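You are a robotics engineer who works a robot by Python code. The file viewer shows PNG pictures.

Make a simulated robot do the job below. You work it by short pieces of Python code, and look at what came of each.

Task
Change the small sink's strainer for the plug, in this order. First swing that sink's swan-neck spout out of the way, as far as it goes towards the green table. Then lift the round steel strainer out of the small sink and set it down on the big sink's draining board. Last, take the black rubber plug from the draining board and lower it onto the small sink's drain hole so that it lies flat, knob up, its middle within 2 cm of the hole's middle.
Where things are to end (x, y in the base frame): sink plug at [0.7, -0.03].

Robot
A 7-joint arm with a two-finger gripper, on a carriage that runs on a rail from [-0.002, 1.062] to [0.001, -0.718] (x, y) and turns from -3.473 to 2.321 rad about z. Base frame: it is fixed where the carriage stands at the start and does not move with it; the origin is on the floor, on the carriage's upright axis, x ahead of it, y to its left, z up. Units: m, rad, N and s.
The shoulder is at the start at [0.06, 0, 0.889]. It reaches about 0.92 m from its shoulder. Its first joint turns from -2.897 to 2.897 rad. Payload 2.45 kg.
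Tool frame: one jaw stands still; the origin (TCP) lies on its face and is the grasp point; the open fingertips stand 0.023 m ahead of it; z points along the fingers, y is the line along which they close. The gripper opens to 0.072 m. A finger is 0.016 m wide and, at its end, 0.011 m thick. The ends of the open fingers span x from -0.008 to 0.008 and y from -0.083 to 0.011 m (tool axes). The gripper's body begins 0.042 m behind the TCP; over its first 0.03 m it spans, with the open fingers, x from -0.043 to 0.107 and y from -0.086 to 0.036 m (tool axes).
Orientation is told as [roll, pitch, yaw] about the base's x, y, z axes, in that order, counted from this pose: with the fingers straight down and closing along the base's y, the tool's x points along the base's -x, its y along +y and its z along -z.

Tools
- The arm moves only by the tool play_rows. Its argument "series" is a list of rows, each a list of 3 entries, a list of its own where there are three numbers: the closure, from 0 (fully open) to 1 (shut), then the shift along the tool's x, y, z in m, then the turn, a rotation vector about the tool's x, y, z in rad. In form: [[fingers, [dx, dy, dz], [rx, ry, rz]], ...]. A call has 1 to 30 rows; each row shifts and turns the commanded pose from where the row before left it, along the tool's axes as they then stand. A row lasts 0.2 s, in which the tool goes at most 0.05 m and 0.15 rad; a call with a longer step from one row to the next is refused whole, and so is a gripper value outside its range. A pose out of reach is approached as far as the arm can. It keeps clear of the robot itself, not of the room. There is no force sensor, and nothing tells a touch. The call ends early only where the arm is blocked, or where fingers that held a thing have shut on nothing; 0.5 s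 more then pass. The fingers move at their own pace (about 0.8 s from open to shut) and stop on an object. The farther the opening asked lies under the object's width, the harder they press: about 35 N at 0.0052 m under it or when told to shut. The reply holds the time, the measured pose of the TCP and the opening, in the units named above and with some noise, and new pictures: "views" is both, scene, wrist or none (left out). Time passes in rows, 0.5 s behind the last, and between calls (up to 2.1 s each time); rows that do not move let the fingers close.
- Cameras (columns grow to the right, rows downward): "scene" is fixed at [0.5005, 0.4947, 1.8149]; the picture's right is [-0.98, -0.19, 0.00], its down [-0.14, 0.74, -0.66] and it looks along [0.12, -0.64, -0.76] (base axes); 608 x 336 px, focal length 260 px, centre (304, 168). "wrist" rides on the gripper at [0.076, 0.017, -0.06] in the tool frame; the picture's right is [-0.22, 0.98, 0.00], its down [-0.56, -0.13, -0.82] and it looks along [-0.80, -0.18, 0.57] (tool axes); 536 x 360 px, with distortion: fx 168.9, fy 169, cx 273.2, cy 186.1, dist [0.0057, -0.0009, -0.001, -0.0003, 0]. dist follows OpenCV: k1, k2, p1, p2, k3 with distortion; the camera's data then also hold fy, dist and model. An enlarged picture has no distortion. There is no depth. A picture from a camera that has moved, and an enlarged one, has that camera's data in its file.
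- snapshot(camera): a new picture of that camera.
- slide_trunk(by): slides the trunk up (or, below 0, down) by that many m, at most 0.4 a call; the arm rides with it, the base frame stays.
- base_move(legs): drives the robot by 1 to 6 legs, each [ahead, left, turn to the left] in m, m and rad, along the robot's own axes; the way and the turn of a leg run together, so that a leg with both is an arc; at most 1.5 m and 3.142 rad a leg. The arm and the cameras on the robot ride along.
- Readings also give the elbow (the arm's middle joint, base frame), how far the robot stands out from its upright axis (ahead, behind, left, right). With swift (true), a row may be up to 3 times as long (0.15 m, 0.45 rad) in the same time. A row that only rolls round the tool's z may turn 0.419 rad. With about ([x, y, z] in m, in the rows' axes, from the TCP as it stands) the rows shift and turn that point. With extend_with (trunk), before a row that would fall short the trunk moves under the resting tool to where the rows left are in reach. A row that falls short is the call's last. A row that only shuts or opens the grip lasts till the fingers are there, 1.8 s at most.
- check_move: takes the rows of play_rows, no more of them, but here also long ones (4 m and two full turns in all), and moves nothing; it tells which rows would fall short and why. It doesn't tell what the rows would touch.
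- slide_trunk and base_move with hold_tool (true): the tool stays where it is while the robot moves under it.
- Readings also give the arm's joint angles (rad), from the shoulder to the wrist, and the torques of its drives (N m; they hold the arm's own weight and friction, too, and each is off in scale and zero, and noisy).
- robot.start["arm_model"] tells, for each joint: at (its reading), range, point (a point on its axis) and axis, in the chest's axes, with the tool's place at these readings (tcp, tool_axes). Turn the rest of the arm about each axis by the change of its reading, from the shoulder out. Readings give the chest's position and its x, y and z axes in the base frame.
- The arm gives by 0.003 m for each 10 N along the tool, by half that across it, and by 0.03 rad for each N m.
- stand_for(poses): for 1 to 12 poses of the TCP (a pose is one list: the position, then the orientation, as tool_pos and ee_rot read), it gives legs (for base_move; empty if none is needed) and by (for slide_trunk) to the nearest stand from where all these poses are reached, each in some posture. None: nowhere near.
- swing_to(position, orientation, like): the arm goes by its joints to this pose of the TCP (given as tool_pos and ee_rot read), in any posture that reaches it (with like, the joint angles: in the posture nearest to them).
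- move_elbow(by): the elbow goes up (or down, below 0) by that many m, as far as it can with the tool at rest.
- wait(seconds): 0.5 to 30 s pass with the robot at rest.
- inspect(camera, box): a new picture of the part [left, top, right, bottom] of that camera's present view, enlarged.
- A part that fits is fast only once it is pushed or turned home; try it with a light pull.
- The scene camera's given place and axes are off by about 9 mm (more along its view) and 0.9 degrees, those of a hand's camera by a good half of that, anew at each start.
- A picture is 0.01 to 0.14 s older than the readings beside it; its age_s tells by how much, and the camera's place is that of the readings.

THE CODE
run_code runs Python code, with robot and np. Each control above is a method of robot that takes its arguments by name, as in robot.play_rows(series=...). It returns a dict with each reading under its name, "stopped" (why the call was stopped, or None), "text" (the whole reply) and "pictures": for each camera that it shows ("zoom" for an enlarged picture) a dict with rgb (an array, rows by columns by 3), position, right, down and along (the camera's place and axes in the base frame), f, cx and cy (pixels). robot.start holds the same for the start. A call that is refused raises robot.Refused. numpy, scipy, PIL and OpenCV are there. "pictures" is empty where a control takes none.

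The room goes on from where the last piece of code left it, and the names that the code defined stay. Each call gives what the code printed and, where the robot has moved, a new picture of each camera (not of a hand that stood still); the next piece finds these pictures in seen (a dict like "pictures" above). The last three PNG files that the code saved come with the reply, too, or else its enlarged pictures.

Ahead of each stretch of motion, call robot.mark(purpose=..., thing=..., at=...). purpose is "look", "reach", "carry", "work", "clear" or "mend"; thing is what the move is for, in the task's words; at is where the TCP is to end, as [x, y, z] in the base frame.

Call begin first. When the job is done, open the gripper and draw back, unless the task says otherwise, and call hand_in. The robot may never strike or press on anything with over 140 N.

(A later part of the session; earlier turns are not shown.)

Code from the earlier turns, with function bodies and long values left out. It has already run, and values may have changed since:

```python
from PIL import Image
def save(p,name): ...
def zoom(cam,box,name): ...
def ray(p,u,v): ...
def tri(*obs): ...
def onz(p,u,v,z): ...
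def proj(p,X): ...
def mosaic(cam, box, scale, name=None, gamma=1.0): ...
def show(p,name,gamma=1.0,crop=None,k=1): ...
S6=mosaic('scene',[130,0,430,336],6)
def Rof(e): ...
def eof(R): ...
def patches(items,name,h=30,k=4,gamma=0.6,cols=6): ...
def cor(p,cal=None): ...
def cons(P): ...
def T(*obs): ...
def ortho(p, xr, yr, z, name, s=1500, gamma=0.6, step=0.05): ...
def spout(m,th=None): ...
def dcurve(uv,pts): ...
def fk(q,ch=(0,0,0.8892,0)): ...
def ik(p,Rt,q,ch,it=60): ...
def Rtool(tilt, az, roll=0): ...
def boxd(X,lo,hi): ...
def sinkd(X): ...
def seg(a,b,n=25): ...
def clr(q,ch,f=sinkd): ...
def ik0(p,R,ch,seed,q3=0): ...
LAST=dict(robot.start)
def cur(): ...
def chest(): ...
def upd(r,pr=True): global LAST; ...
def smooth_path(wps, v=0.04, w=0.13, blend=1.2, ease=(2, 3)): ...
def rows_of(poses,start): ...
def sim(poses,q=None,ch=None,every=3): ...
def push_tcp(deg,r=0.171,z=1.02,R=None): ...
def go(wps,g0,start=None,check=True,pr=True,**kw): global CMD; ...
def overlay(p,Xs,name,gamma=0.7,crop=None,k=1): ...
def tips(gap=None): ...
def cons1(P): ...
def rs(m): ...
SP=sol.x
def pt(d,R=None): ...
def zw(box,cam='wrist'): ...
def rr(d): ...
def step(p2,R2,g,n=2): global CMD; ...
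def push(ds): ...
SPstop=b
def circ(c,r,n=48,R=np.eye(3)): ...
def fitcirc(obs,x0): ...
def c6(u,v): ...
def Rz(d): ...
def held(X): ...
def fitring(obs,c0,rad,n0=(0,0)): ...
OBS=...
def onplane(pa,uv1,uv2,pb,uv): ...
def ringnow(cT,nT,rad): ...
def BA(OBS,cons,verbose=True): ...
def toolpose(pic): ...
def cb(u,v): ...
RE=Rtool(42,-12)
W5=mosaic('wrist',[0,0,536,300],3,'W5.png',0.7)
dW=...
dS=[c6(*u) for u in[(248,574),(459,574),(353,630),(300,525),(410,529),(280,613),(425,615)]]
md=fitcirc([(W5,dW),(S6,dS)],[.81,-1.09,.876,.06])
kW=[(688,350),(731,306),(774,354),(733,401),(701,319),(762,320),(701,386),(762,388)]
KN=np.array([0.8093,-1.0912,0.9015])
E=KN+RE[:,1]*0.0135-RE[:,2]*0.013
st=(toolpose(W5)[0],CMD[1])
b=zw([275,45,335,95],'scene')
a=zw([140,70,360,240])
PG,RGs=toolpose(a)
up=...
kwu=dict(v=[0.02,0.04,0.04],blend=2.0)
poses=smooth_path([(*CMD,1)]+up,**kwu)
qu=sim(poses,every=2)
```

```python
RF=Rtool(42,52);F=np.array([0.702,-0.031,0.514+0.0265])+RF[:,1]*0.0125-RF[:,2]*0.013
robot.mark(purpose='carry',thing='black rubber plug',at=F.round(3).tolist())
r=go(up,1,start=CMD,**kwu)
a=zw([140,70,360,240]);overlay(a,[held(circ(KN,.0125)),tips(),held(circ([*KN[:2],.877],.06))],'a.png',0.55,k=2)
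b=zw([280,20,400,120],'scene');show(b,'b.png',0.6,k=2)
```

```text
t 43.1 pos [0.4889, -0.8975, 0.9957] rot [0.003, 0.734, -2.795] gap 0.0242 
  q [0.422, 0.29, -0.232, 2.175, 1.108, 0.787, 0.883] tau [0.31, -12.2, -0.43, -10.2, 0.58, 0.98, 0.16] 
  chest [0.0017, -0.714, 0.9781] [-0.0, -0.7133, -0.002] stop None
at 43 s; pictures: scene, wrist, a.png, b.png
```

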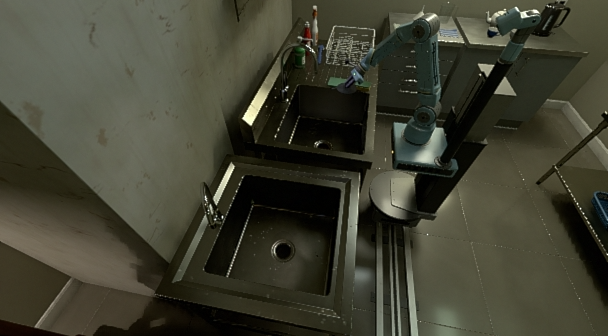

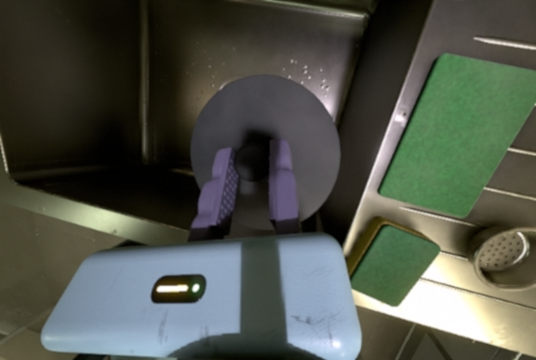

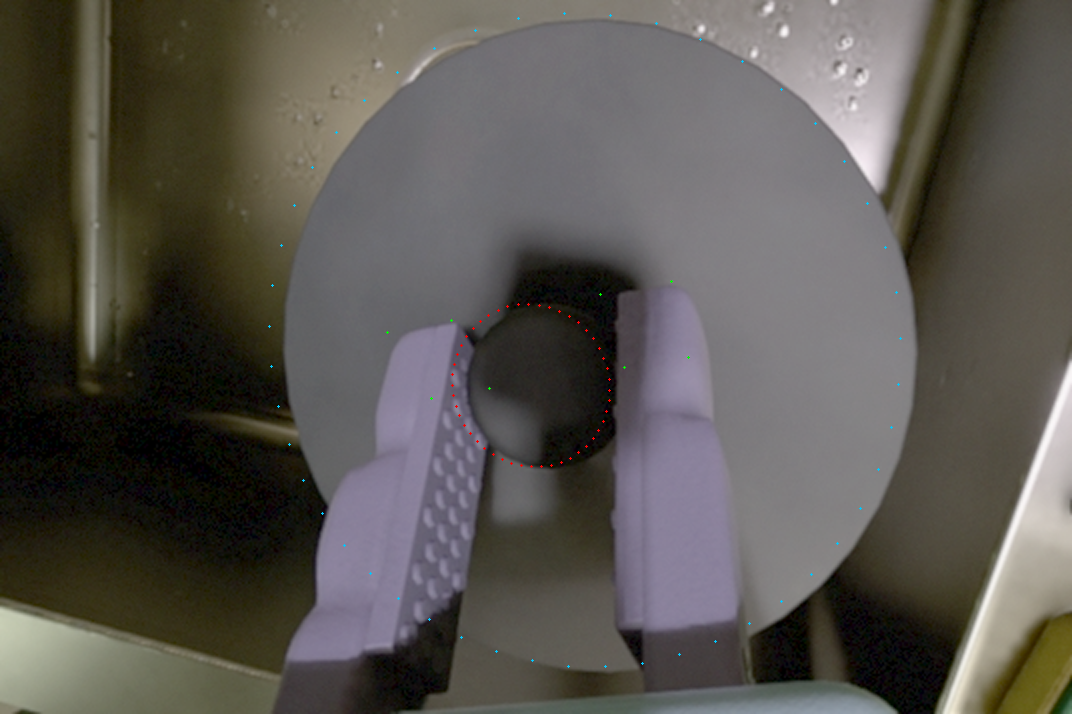

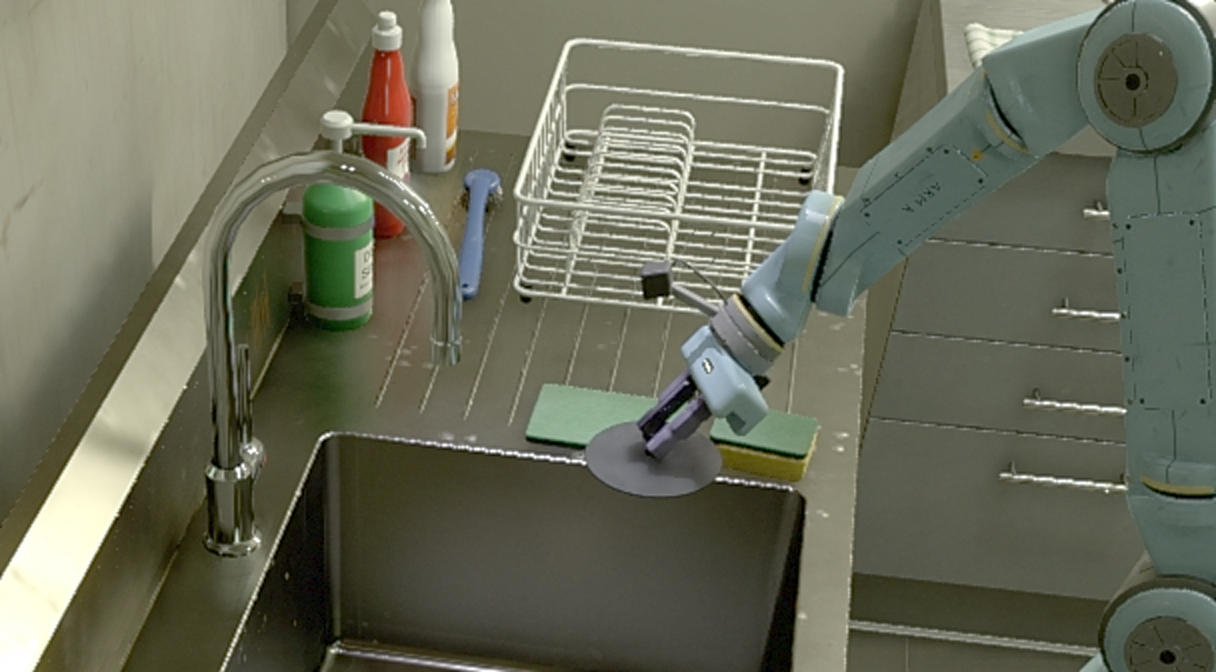

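```python
r=upd(robot.base_move(legs=[[0,0.663,0]]))
W7=mosaic('wrist',[0,0,400,260],4,'W7.png',0.6);W7['cam']='wrist'
S7=mosaic('scene',[240,140,390,290],6,'S7.png',0.7);S7['cam']='scene'
```

```text
t 46.8 pos [0.4888, -0.2363, 0.9951] rot [0.003, 0.735, -2.792] gap 0.0242 
  q [0.422, 0.291, -0.232, 2.173, 1.108, 0.787, 0.883] tau [0.38, -12.25, -0.54, -10.18, 0.59, 0.95, 0.09] 
  chest [0.0002, -0.0531, 0.9783] [0.0003, -0.0525, 0.005] stop None
at 47 s; pictures: scene, wrist, W7.png, S7.png
```

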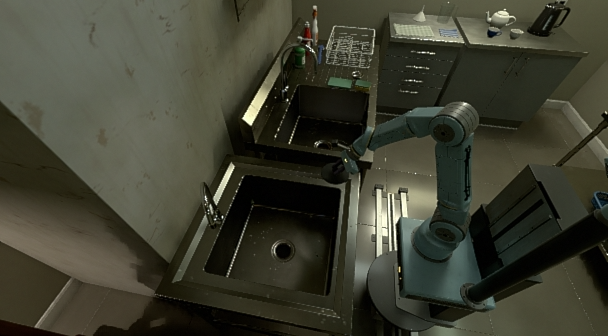

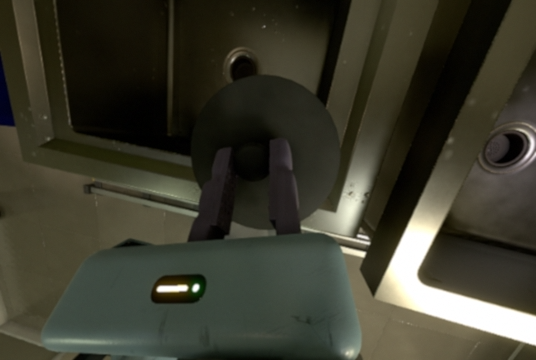

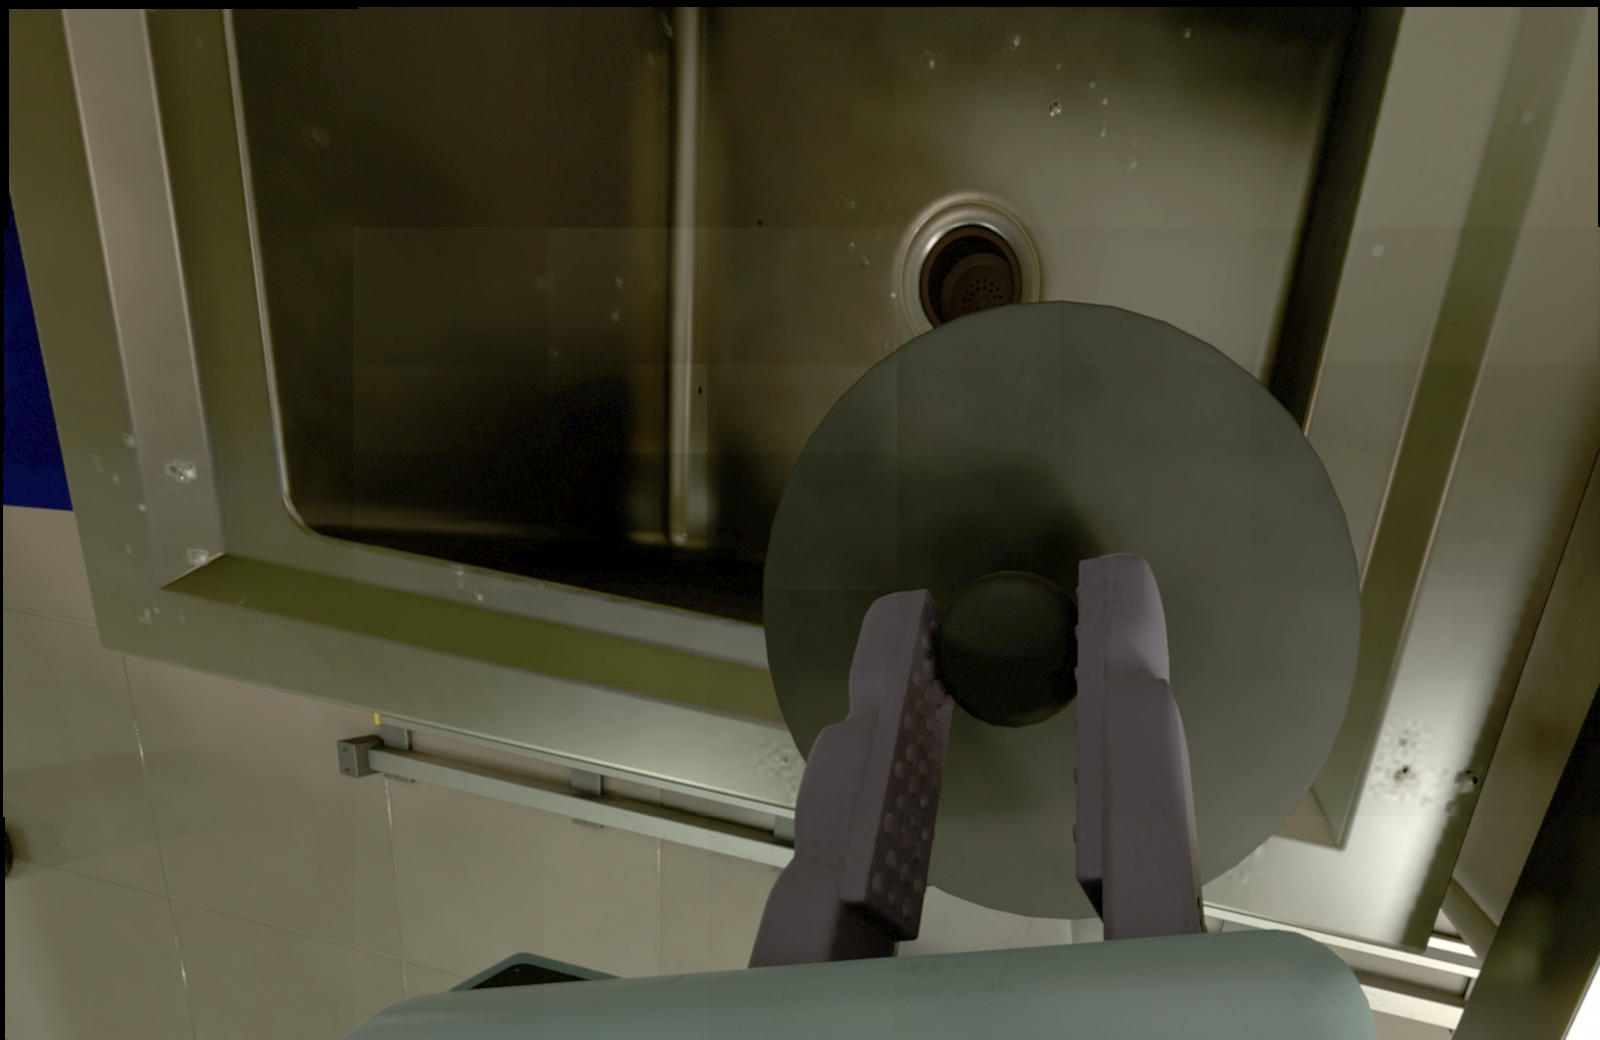

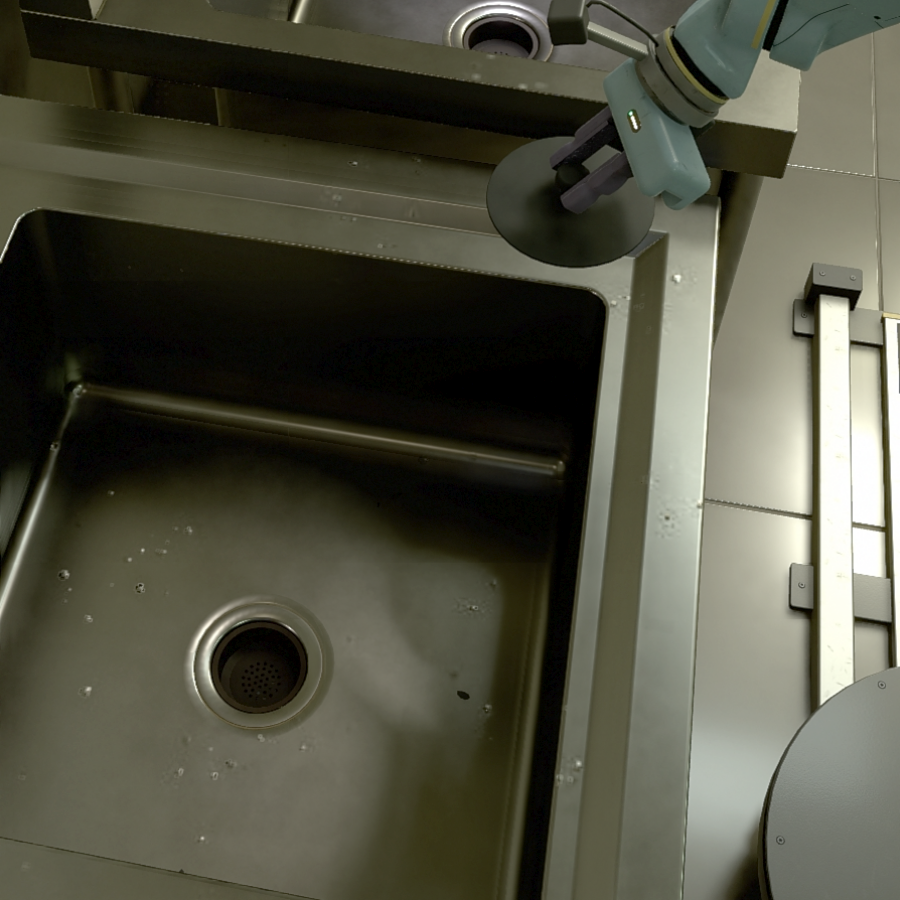

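```python
for i,(s_,w_) in enumerate([((140,588),(1054,108)),((87,691),(929,61)),((88,618),(1016,42)),((261,738),(893,297)),((214,776),(852,246)),((189,531),(1131,163))]):
    OBS+=[('f%d'%i,S7,np.array(s_,float)),('f%d'%i,W7,np.array(w_,float))]
OBS+=[('bt_fp',W7,np.array([158.,589])),('bt_fm',W7,np.array([1343.,851])),('d3',W7,np.array([180.,470])),('d1',W7,np.array([785.,760])),('knob',W5,np.array([730.,353]))]
CAL,P=BA(OBS,cons1,False);print(CAL,{k:v for k,v in P.items() if k[0]=='f' or k=='sfloor'})
DR=fitcirc([(S7,[(194,665),(324,665),(260,602),(256,729)]),(W7,[(902,285),(968,203),(1041,280),(925,222),(1020,228)])],[.7,-.03,.512,.053])
dH=np.array([(763,600),(778,495),(830,405),(915,335),(1060,300),(1170,323),(1265,385),(1340,495),(1361,610),(1340,730),(1260,845),(1060,919),(940,888),(790,740)],float)
dHS=np.array([(486,195),(504,156),(540,138),(655,212),(635,248),(580,267),(520,250),(495,225)],float)
p,R=toolpose(W7)
c,n=fitring([(W7,dH),(S7,dHS)],held([*KN[:2],.877])[0],.06);pT,pN=R.T@(c-p),R.T@n;print(pT,pN,RGs.T@([*KN[:2],.877]-PG),RGs.T@[0,0,1])
```

```text
{'scene': array([ 0.001 , -0.0011, -0.0059, -0.0055,  0.0072,  0.002 ]), 'wrist': array([ 0.001 ,  0.0013, -0.0024,  0.0013,  0.0035,  0.0029])} {'f0': array([ 0.8227, -0.0777,  0.511 ]), 'f1': array([0.8415, 0.0215, 0.5105]), 'f2': array([ 0.8604, -0.0424,  0.5092]), 'f3': array([0.685 , 0.0329, 0.509 ]), 'f4': array([0.7161, 0.0709, 0.5089]), 'f5': array([ 0.7949, -0.1406,  0.511 ]), 'foot': array([ 0.3758, -1.2928,  0.8775]), 'sfloor': array([0.5513, 0.0961, 0.5139])}
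[ 0.7012 -0.0296  0.5094  0.0564] [ 0.9 -0.7  1.2  0.3 -0.  -0.9  0.5  0.3 -1.5]
centre [ 0.4938 -0.2218  0.962 ] normal [-0.0197 -0.0062  0.9998] [-0.6  0.  -0.3 -0.4 -0.6 -0.6 -0.5 -0.4 -0.9 -0.9 -0.9 -0.1 -0.3  0.5  0.4  1.2  1.8  0.1 -0.6 -0.4 -0.2 -0. ]
[-0.0162 -0.0117  0.0298] [ 0.6544  0.0051 -0.7561] [-0.0156 -0.0129  0.0311] [ 0.6689  0.0034 -0.7433]
at 47 s; pictures: none, as the robot has not moved
```

```python
pT=np.array([-0.016,-0.012,0.0305]);pN=RGs.T@[0,0,1]
F=np.array([0.7012,-0.030,0.5125])-RF@pT
robot.mark(purpose='carry',thing='black rubber plug',at=F.round(3).tolist())
dn=[(np.array([0.665,-0.085,0.87]),Rtool(42,44),1),(F+[0,0,0.09],RF,1),(F+[0,0,0.014],RF,1)]
kwd=dict(v=[0.04,0.04,0.022],blend=3)
poses=smooth_path([(*cur(),1)]+dn,**kwd);q=sim(poses,every=3);assert np.all(np.abs(q)<2.7)
r=go(dn,1,**kwd);print(CMD[0]-cur()[0])
a=zw([140,50,380,240]);print(toolpose(a)[0]);overlay(a,[circ(DR[:3],.065),ringnow(pT,pN,.06)],'a.png',0.55,k=2)
b=zw([250,220,320,280],'scene');overlay(b,[circ(DR[:3],.065),ringnow(pT,pN,.06)],'b.png',0.55,k=2)
```

```text
0 [ 0.497 -0.229  0.989] [ 0.42  0.31 -0.22  2.16  1.13  0.79  0.86] 0.0 [0.357 0.285 0.25  0.171]
3 [ 0.567 -0.169  0.94 ] [ 0.33  0.49 -0.12  2.05  1.23  0.75  0.78] 0.0 [0.357 0.268 0.243 0.156]
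6 [ 0.639 -0.107  0.878] [ 0.24  0.71 -0.05  1.85  1.23  0.73  0.76] 0.0 [0.352 0.243 0.213 0.129]
9 [ 0.679 -0.071  0.785] [0.21 0.95 0.01 1.67 1.28 0.7  0.64] 0.0 [0.328 0.178 0.173 0.106]
12 [ 0.698 -0.052  0.676] [0.2  1.21 0.05 1.49 1.33 0.68 0.53] 0.0 [0.281 0.138 0.138 0.111]
15 [ 0.705 -0.045  0.593] [0.19 1.41 0.06 1.31 1.33 0.68 0.5 ] 0.0 [0.231 0.138 0.142 0.119]
18 [ 0.705 -0.044  0.56 ] [0.19 1.49 0.05 1.23 1.33 0.68 0.5 ] 0.0 [0.207 0.125 0.142 0.12 ]
t 51.0 pos [0.7052, -0.0416, 0.5605] rot [0.002, 0.732, -2.238] gap 0.0242 
  q [0.18, 1.485, 0.052, 1.232, 1.349, 0.672, 0.49] tau [-0.2, -23.29, 1.2, -6.99, 0.44, 1.08, 0.1] 
  chest [0.0002, -0.0531, 0.9784] [0.0003, -0.0525, 0.005] stop None
[ 0.0002 -0.0025 -0.0006]
[ 0.7057 -0.0421  0.561 ]
at 51 s; pictures: scene, wrist, a.png, b.png
```

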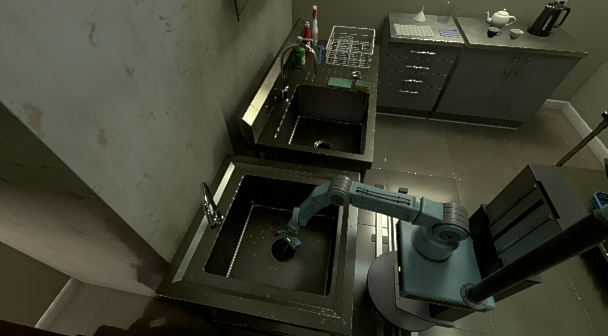

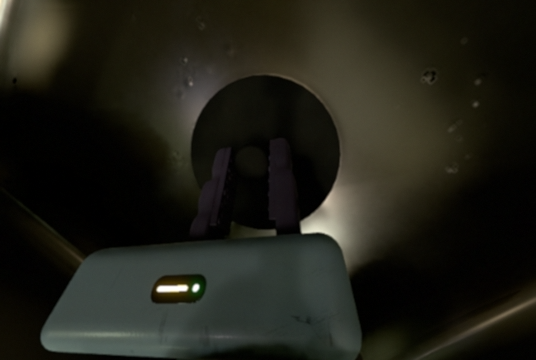

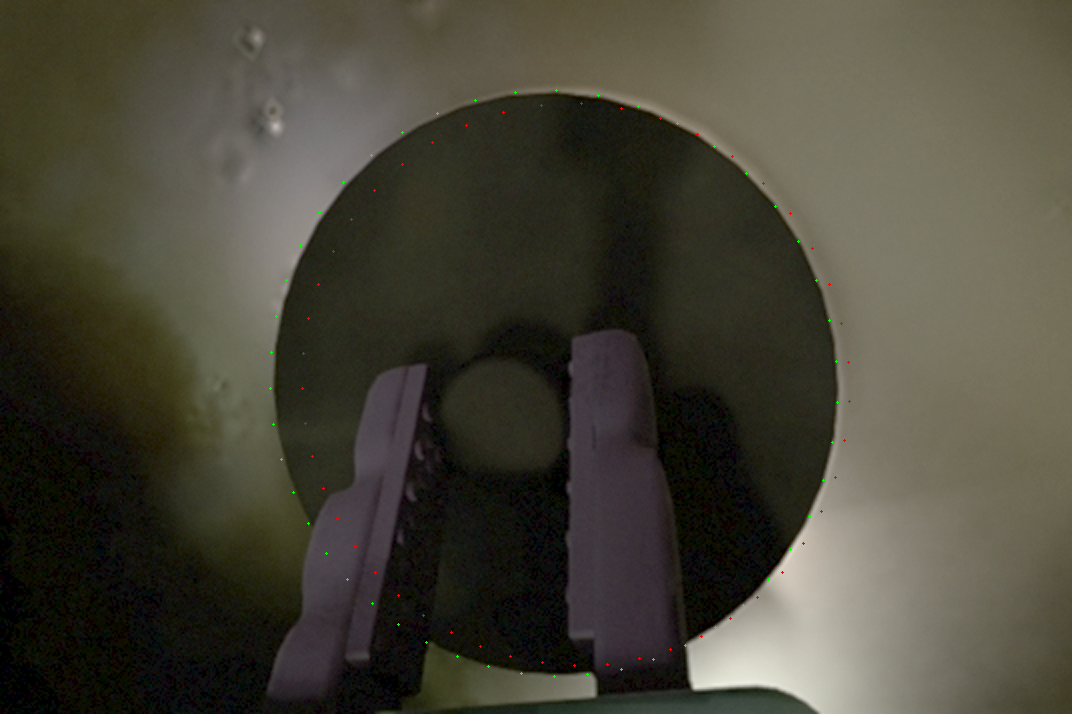

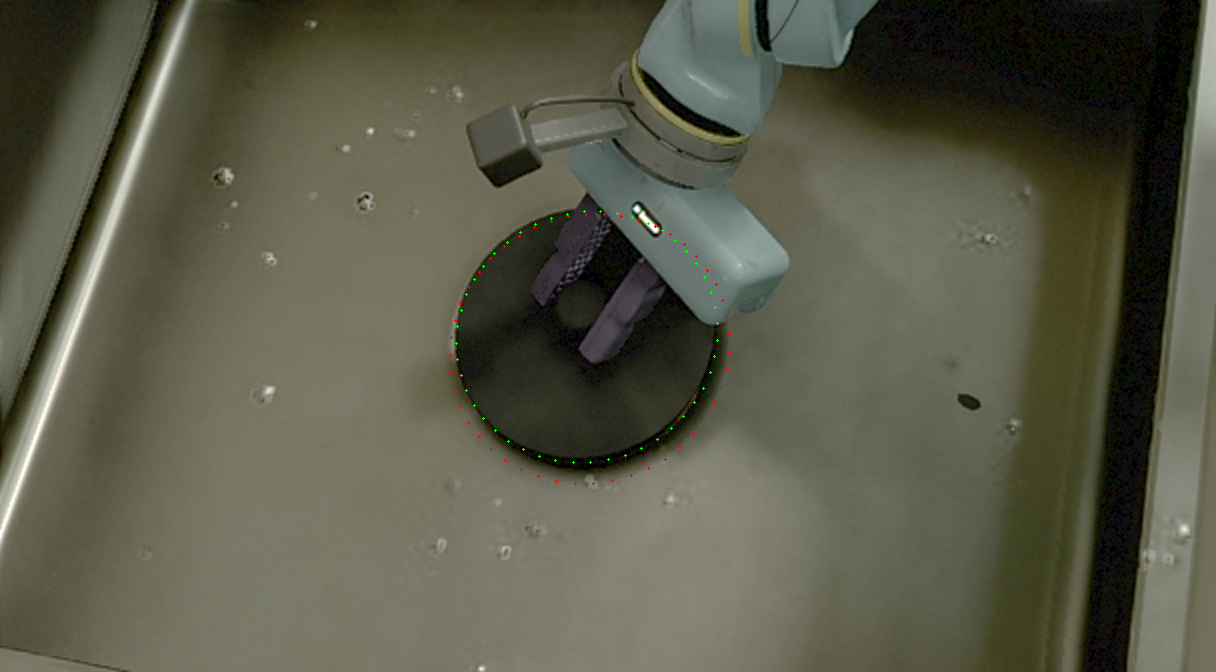

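```python
wv=dict(seen['wrist'],cam='wrist')
print(T((wv,430,76.5),(S7,140,588)),T((a,135,59),(S7,229,764)),T((a,126,20),(S7,214,776)),T((wv,201,25),(S7,180,772)))
tau0=np.array(LAST['joint torques'])
st=(0.5*(cur()[0]+toolpose(a)[0]),CMD[1])
r=go([(F+[0,0,-0.001],RF,1)],1,start=st,v=0.006,ease=(1,2));print(CMD[0]-cur()[0],np.array(LAST['joint torques'])-tau0)
a=zw([140,50,380,240]);print(toolpose(a)[0]);overlay(a,[circ(DR[:3],.065),ringnow(pT,pN,.06)],'a.png',0.55,k=2)
b=zw([250,220,320,280],'scene');overlay(b,[circ(DR[:3],.065)],'b.png',0.55,k=2)
```

```text
(array([ 0.8227, -0.0766,  0.5135]), [0.0003, 0.0003]) (array([0.706 , 0.0603, 0.513 ]), [0.0001, 0.0001]) (array([0.7157, 0.0721, 0.513 ]), [0.0, 0.0]) (array([0.7439, 0.0743, 0.5136]), [0.0002, 0.0002])
t 52.3 pos [0.7042, -0.0445, 0.5479] rot [-0.002, 0.742, -2.235] gap 0.0242 
  q [0.187, 1.52, 0.052, 1.196, 1.335, 0.688, 0.489] tau [0.47, -19.65, -0.4, -6.78, 0.3, -0.52, 0.02] 
  chest [-0.0001, -0.0545, 0.9786] [0.0003, -0.0525, 0.005] stop None
[ 0.0012  0.0004 -0.003 ] [ 0.67  3.64 -1.6   0.21 -0.14 -1.6  -0.08]
[ 0.7062 -0.0448  0.5498]
at 52 s; pictures: scene, wrist, a.png, b.png
```

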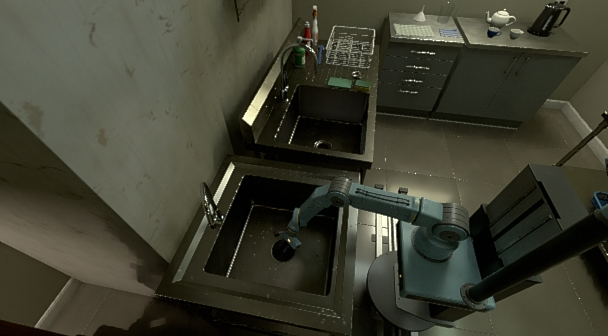

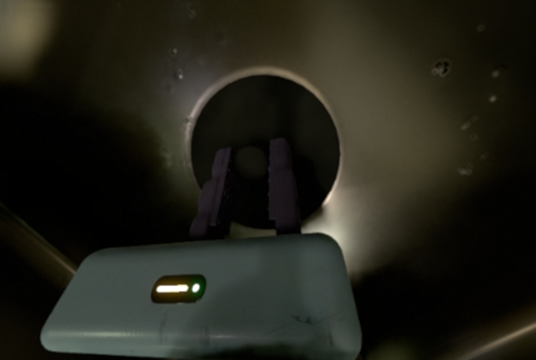

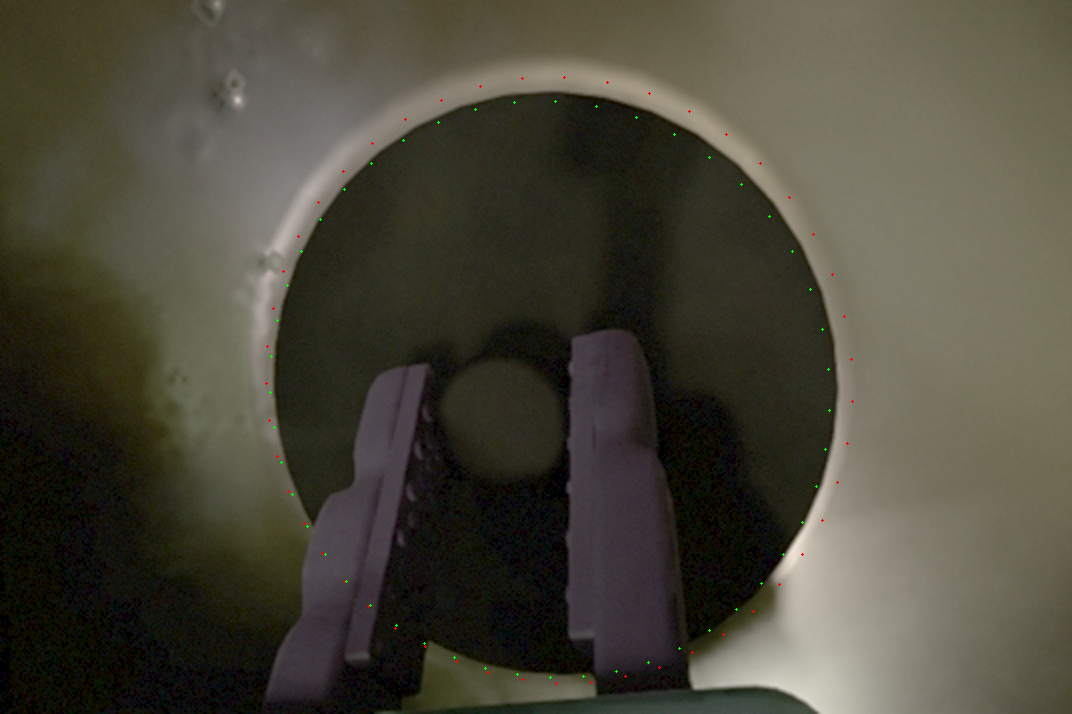

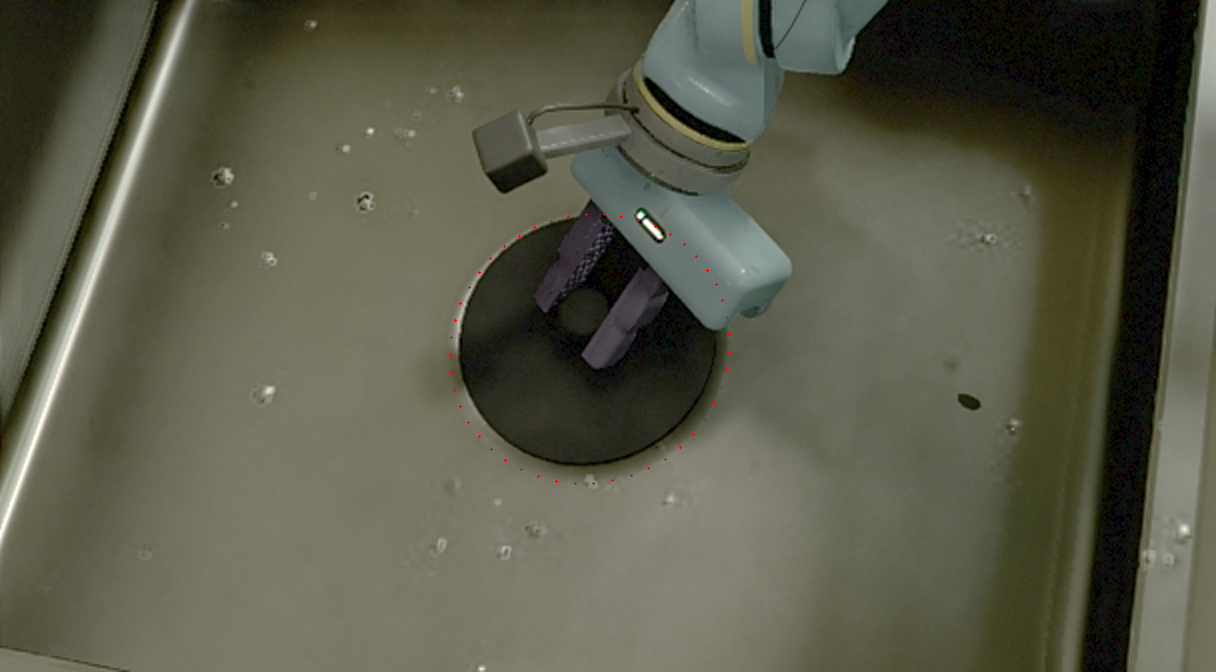

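```python
END=np.array([0.64,-0.12,0.92])
robot.mark(purpose='clear',thing='black rubber plug',at=END.tolist())
upd(robot.play_rows(series=[[0.4,[0,0,0],[0,0,0]]]))
r=go([(CMD[0]+RF[:,1]*0.006+[0,0,0.008],RF,0.3),(CMD[0]+RF[:,1]*0.008+[0,0,0.09],RF,0),(END,RF,0)],0.4,start=CMD,v=[0.008,0.03,0.042],blend=1.2,ease=(1,3))
b=zw([250,220,320,280],'scene');overlay(b,[circ(DR[:3],.065),DR[None,:3]],'b.png',0.55,k=2);Sf=b
Wf=mosaic('wrist',[100,40,400,260],4,'Wf.png',0.6);Wf['cam']='wrist'
S9=mosaic('scene',[130,0,608,336],3,None,0.7);S9['cam']='scene';overlay(S9,[spout(SP,np.radians(57.3))[::12]],'S9.png')
```

```text
t 53.1 pos [0.705, -0.044, 0.5446] rot [0.0, 0.728, -2.235] gap 0.0436 
  q [0.18, 1.525, 0.045, 1.187, 1.332, 0.682, 0.503] tau [0.12, -22.81, 0.89, -6.98, 0.49, 0.87, 0.13] 
  chest [0.0004, -0.0545, 0.9784] [0.0003, -0.0525, 0.005] stop None
t 56.3 pos [0.6394, -0.1207, 0.9207] rot [0.003, 0.729, -2.232] gap 0.0722 
  q [0.241, 0.682, -0.108, 1.73, 0.894, 0.974, 0.799] tau [0.4, -18.22, -0.06, -9.43, 0.78, 0.88, 0.09] 
  chest [-0.0009, -0.0546, 0.9789] [0.0003, -0.0525, 0.005] stop None
at 56 s; pictures: scene, wrist, b.png, Wf.png, S9.png
```

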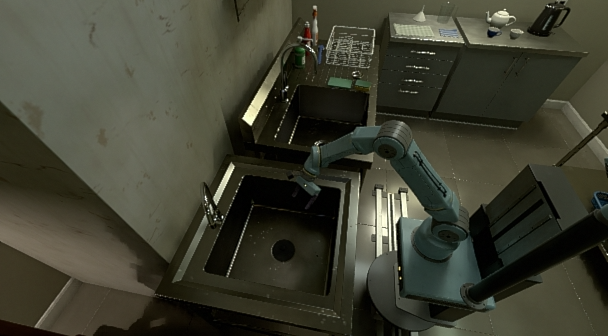

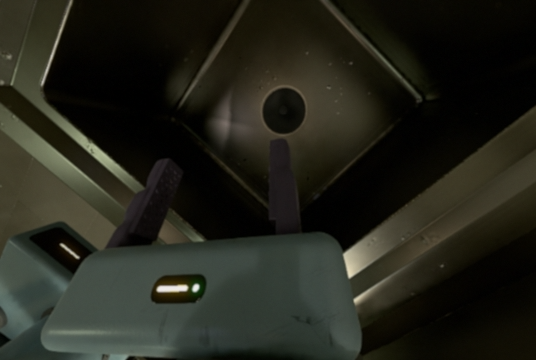

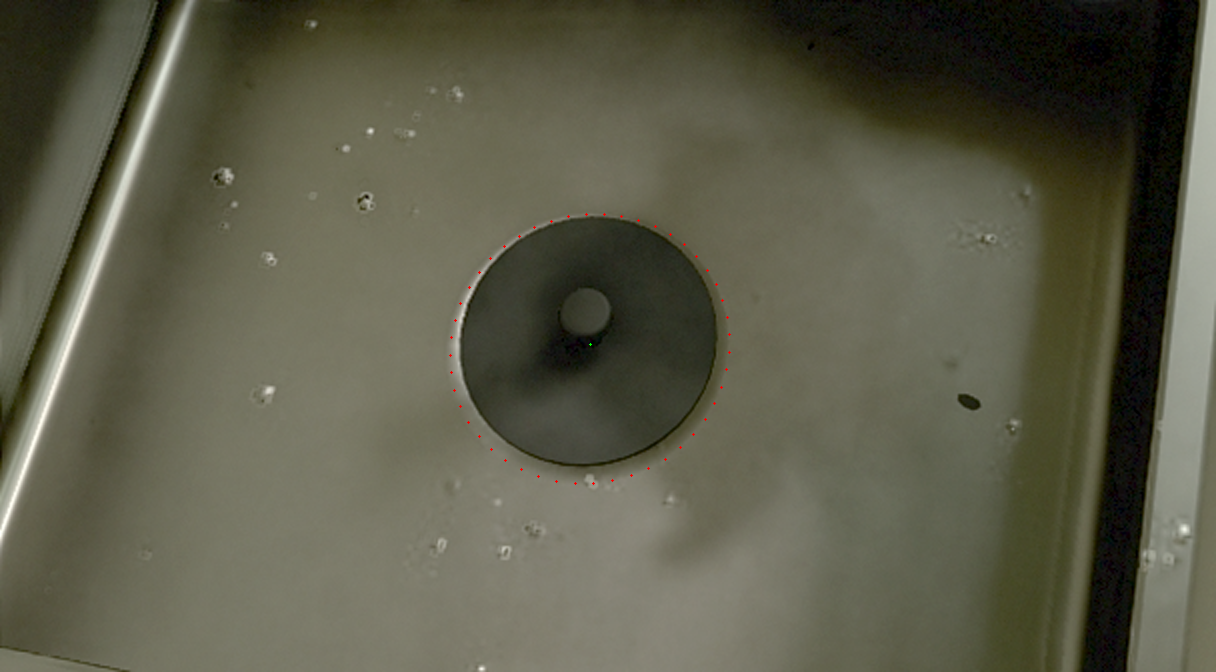

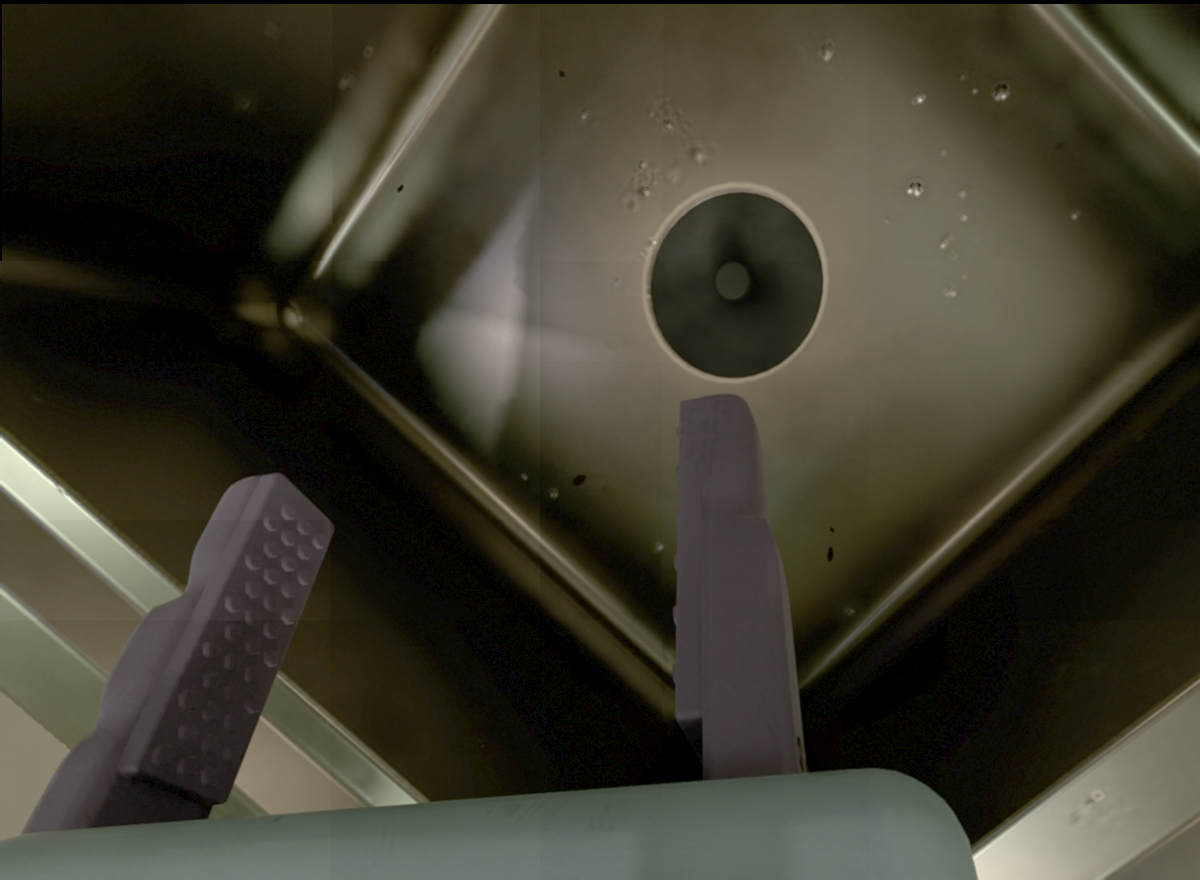

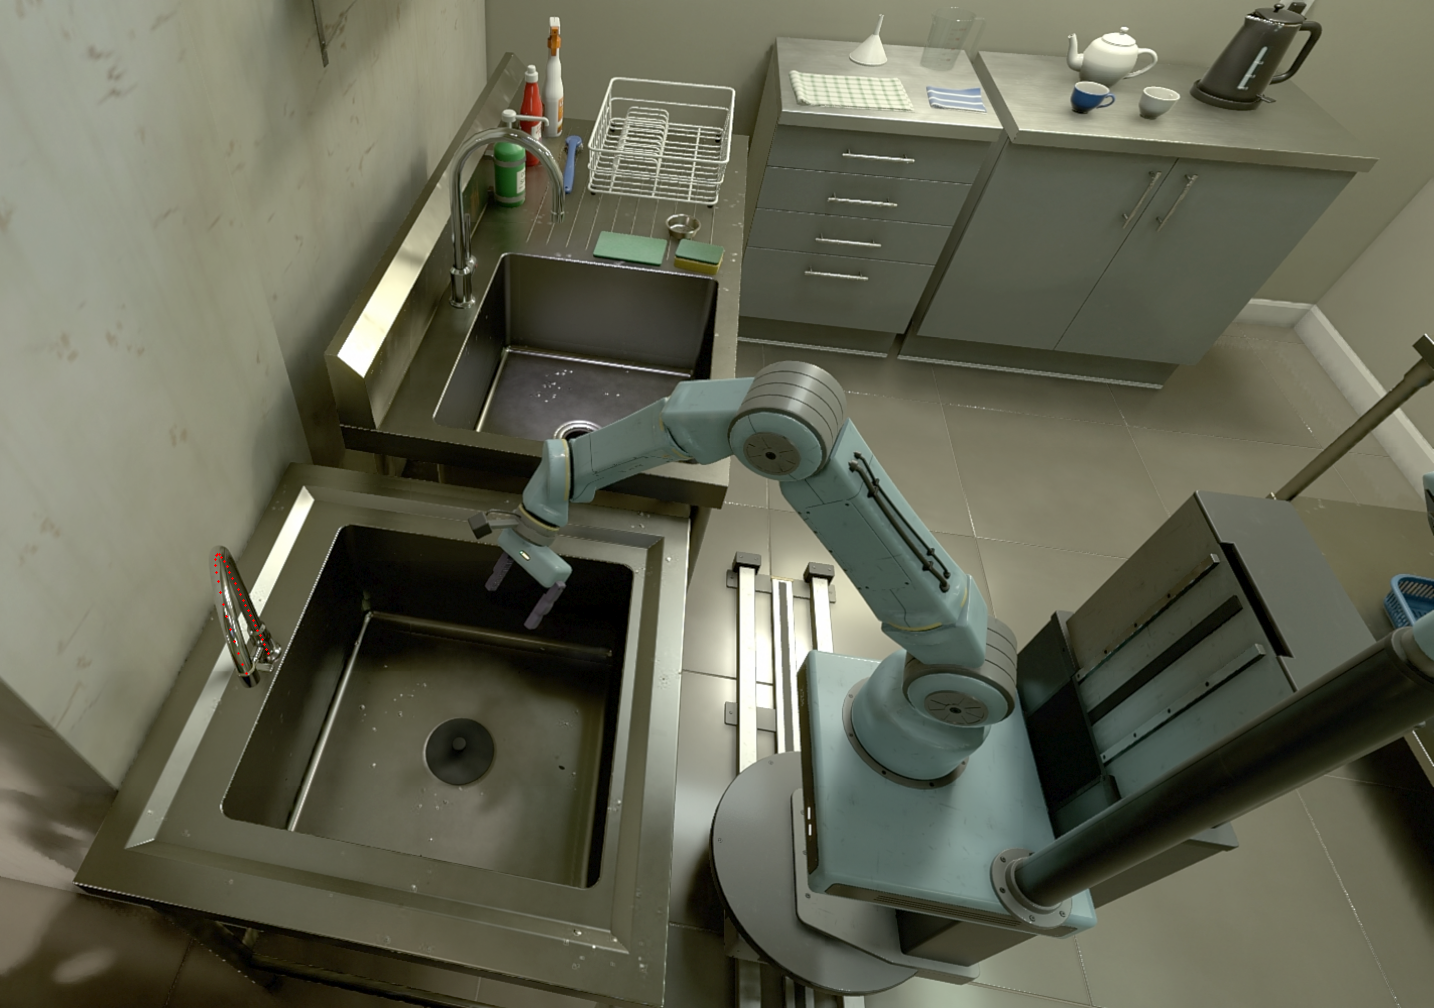

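```python
c,n=fitring([(Sf,np.array([(460,345),(718,338),(594,216),(583,465)])/2-.25),(Wf,[(651,287),(823,282),(738,192),(733,377)])],[.701,-.03,.514],.06)
k,_=T((Sf,585/2,312/2),(Wf,732,281));print('knob',k,'offset mm',1e3*np.hypot(*(c[:2]-DR[:2])))
b=zw([185,170,255,230],'scene')
Image.fromarray((255*(np.hstack([SPstop['rgb'][:,150:380],b['rgb'][:,150:380]])/255.)**.7).astype(np.uint8)).resize((1380,1008),Image.BICUBIC).save('a.png')
show(zw([325,50,385,100],'scene'),'b.png',0.7,k=2)
```

```text
centre [ 0.702  -0.0309  0.5143] normal [-0.0019  0.0018  1.    ] [-0.6  0.3 -0.  -0.1 -0.4 -0.1  0.1 -0.8]
knob [ 0.7018 -0.0311  0.5412] offset mm 1.5618281267920469
at 56 s; pictures: a.png, b.png
```

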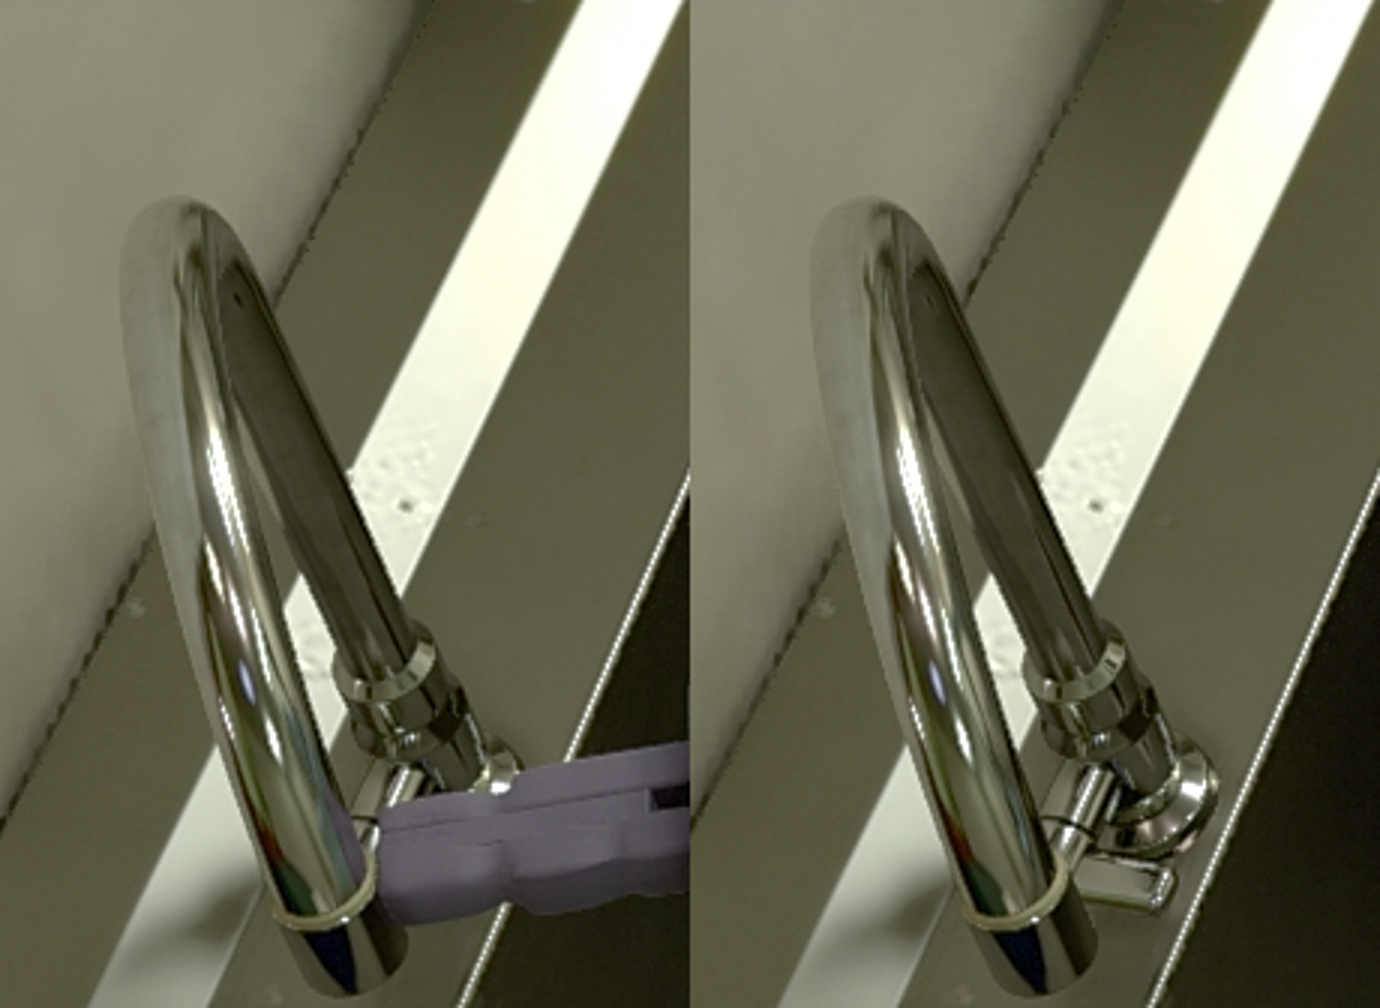

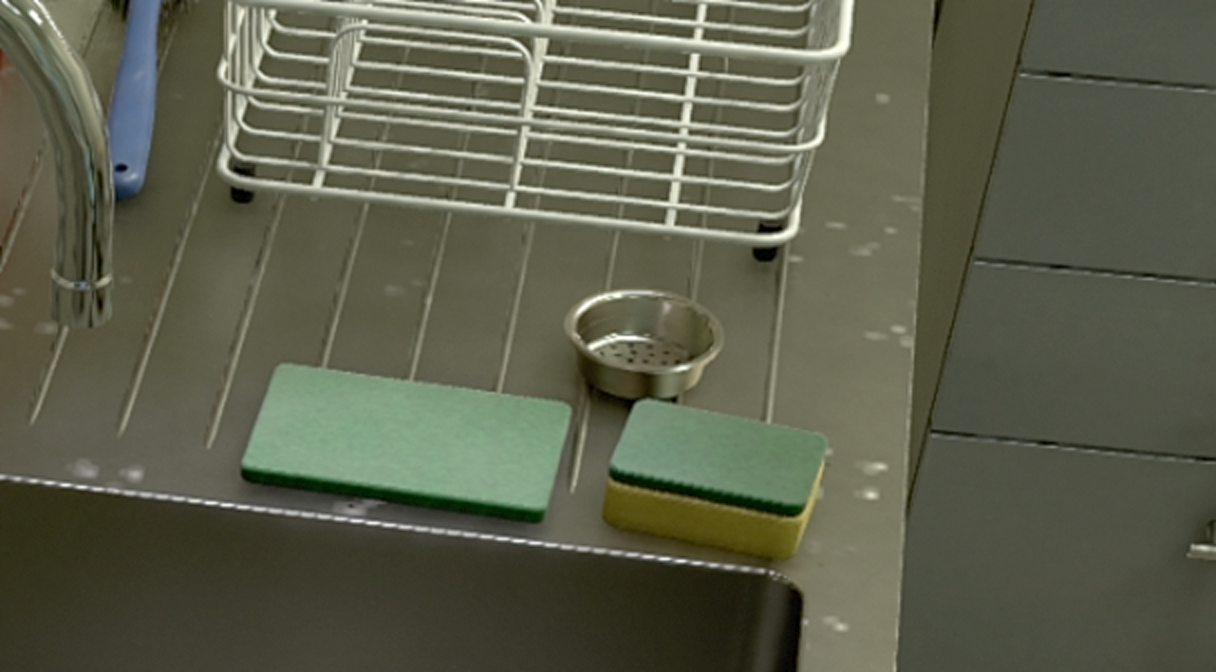

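Request:
hand_in()

```text
Handed in.
```

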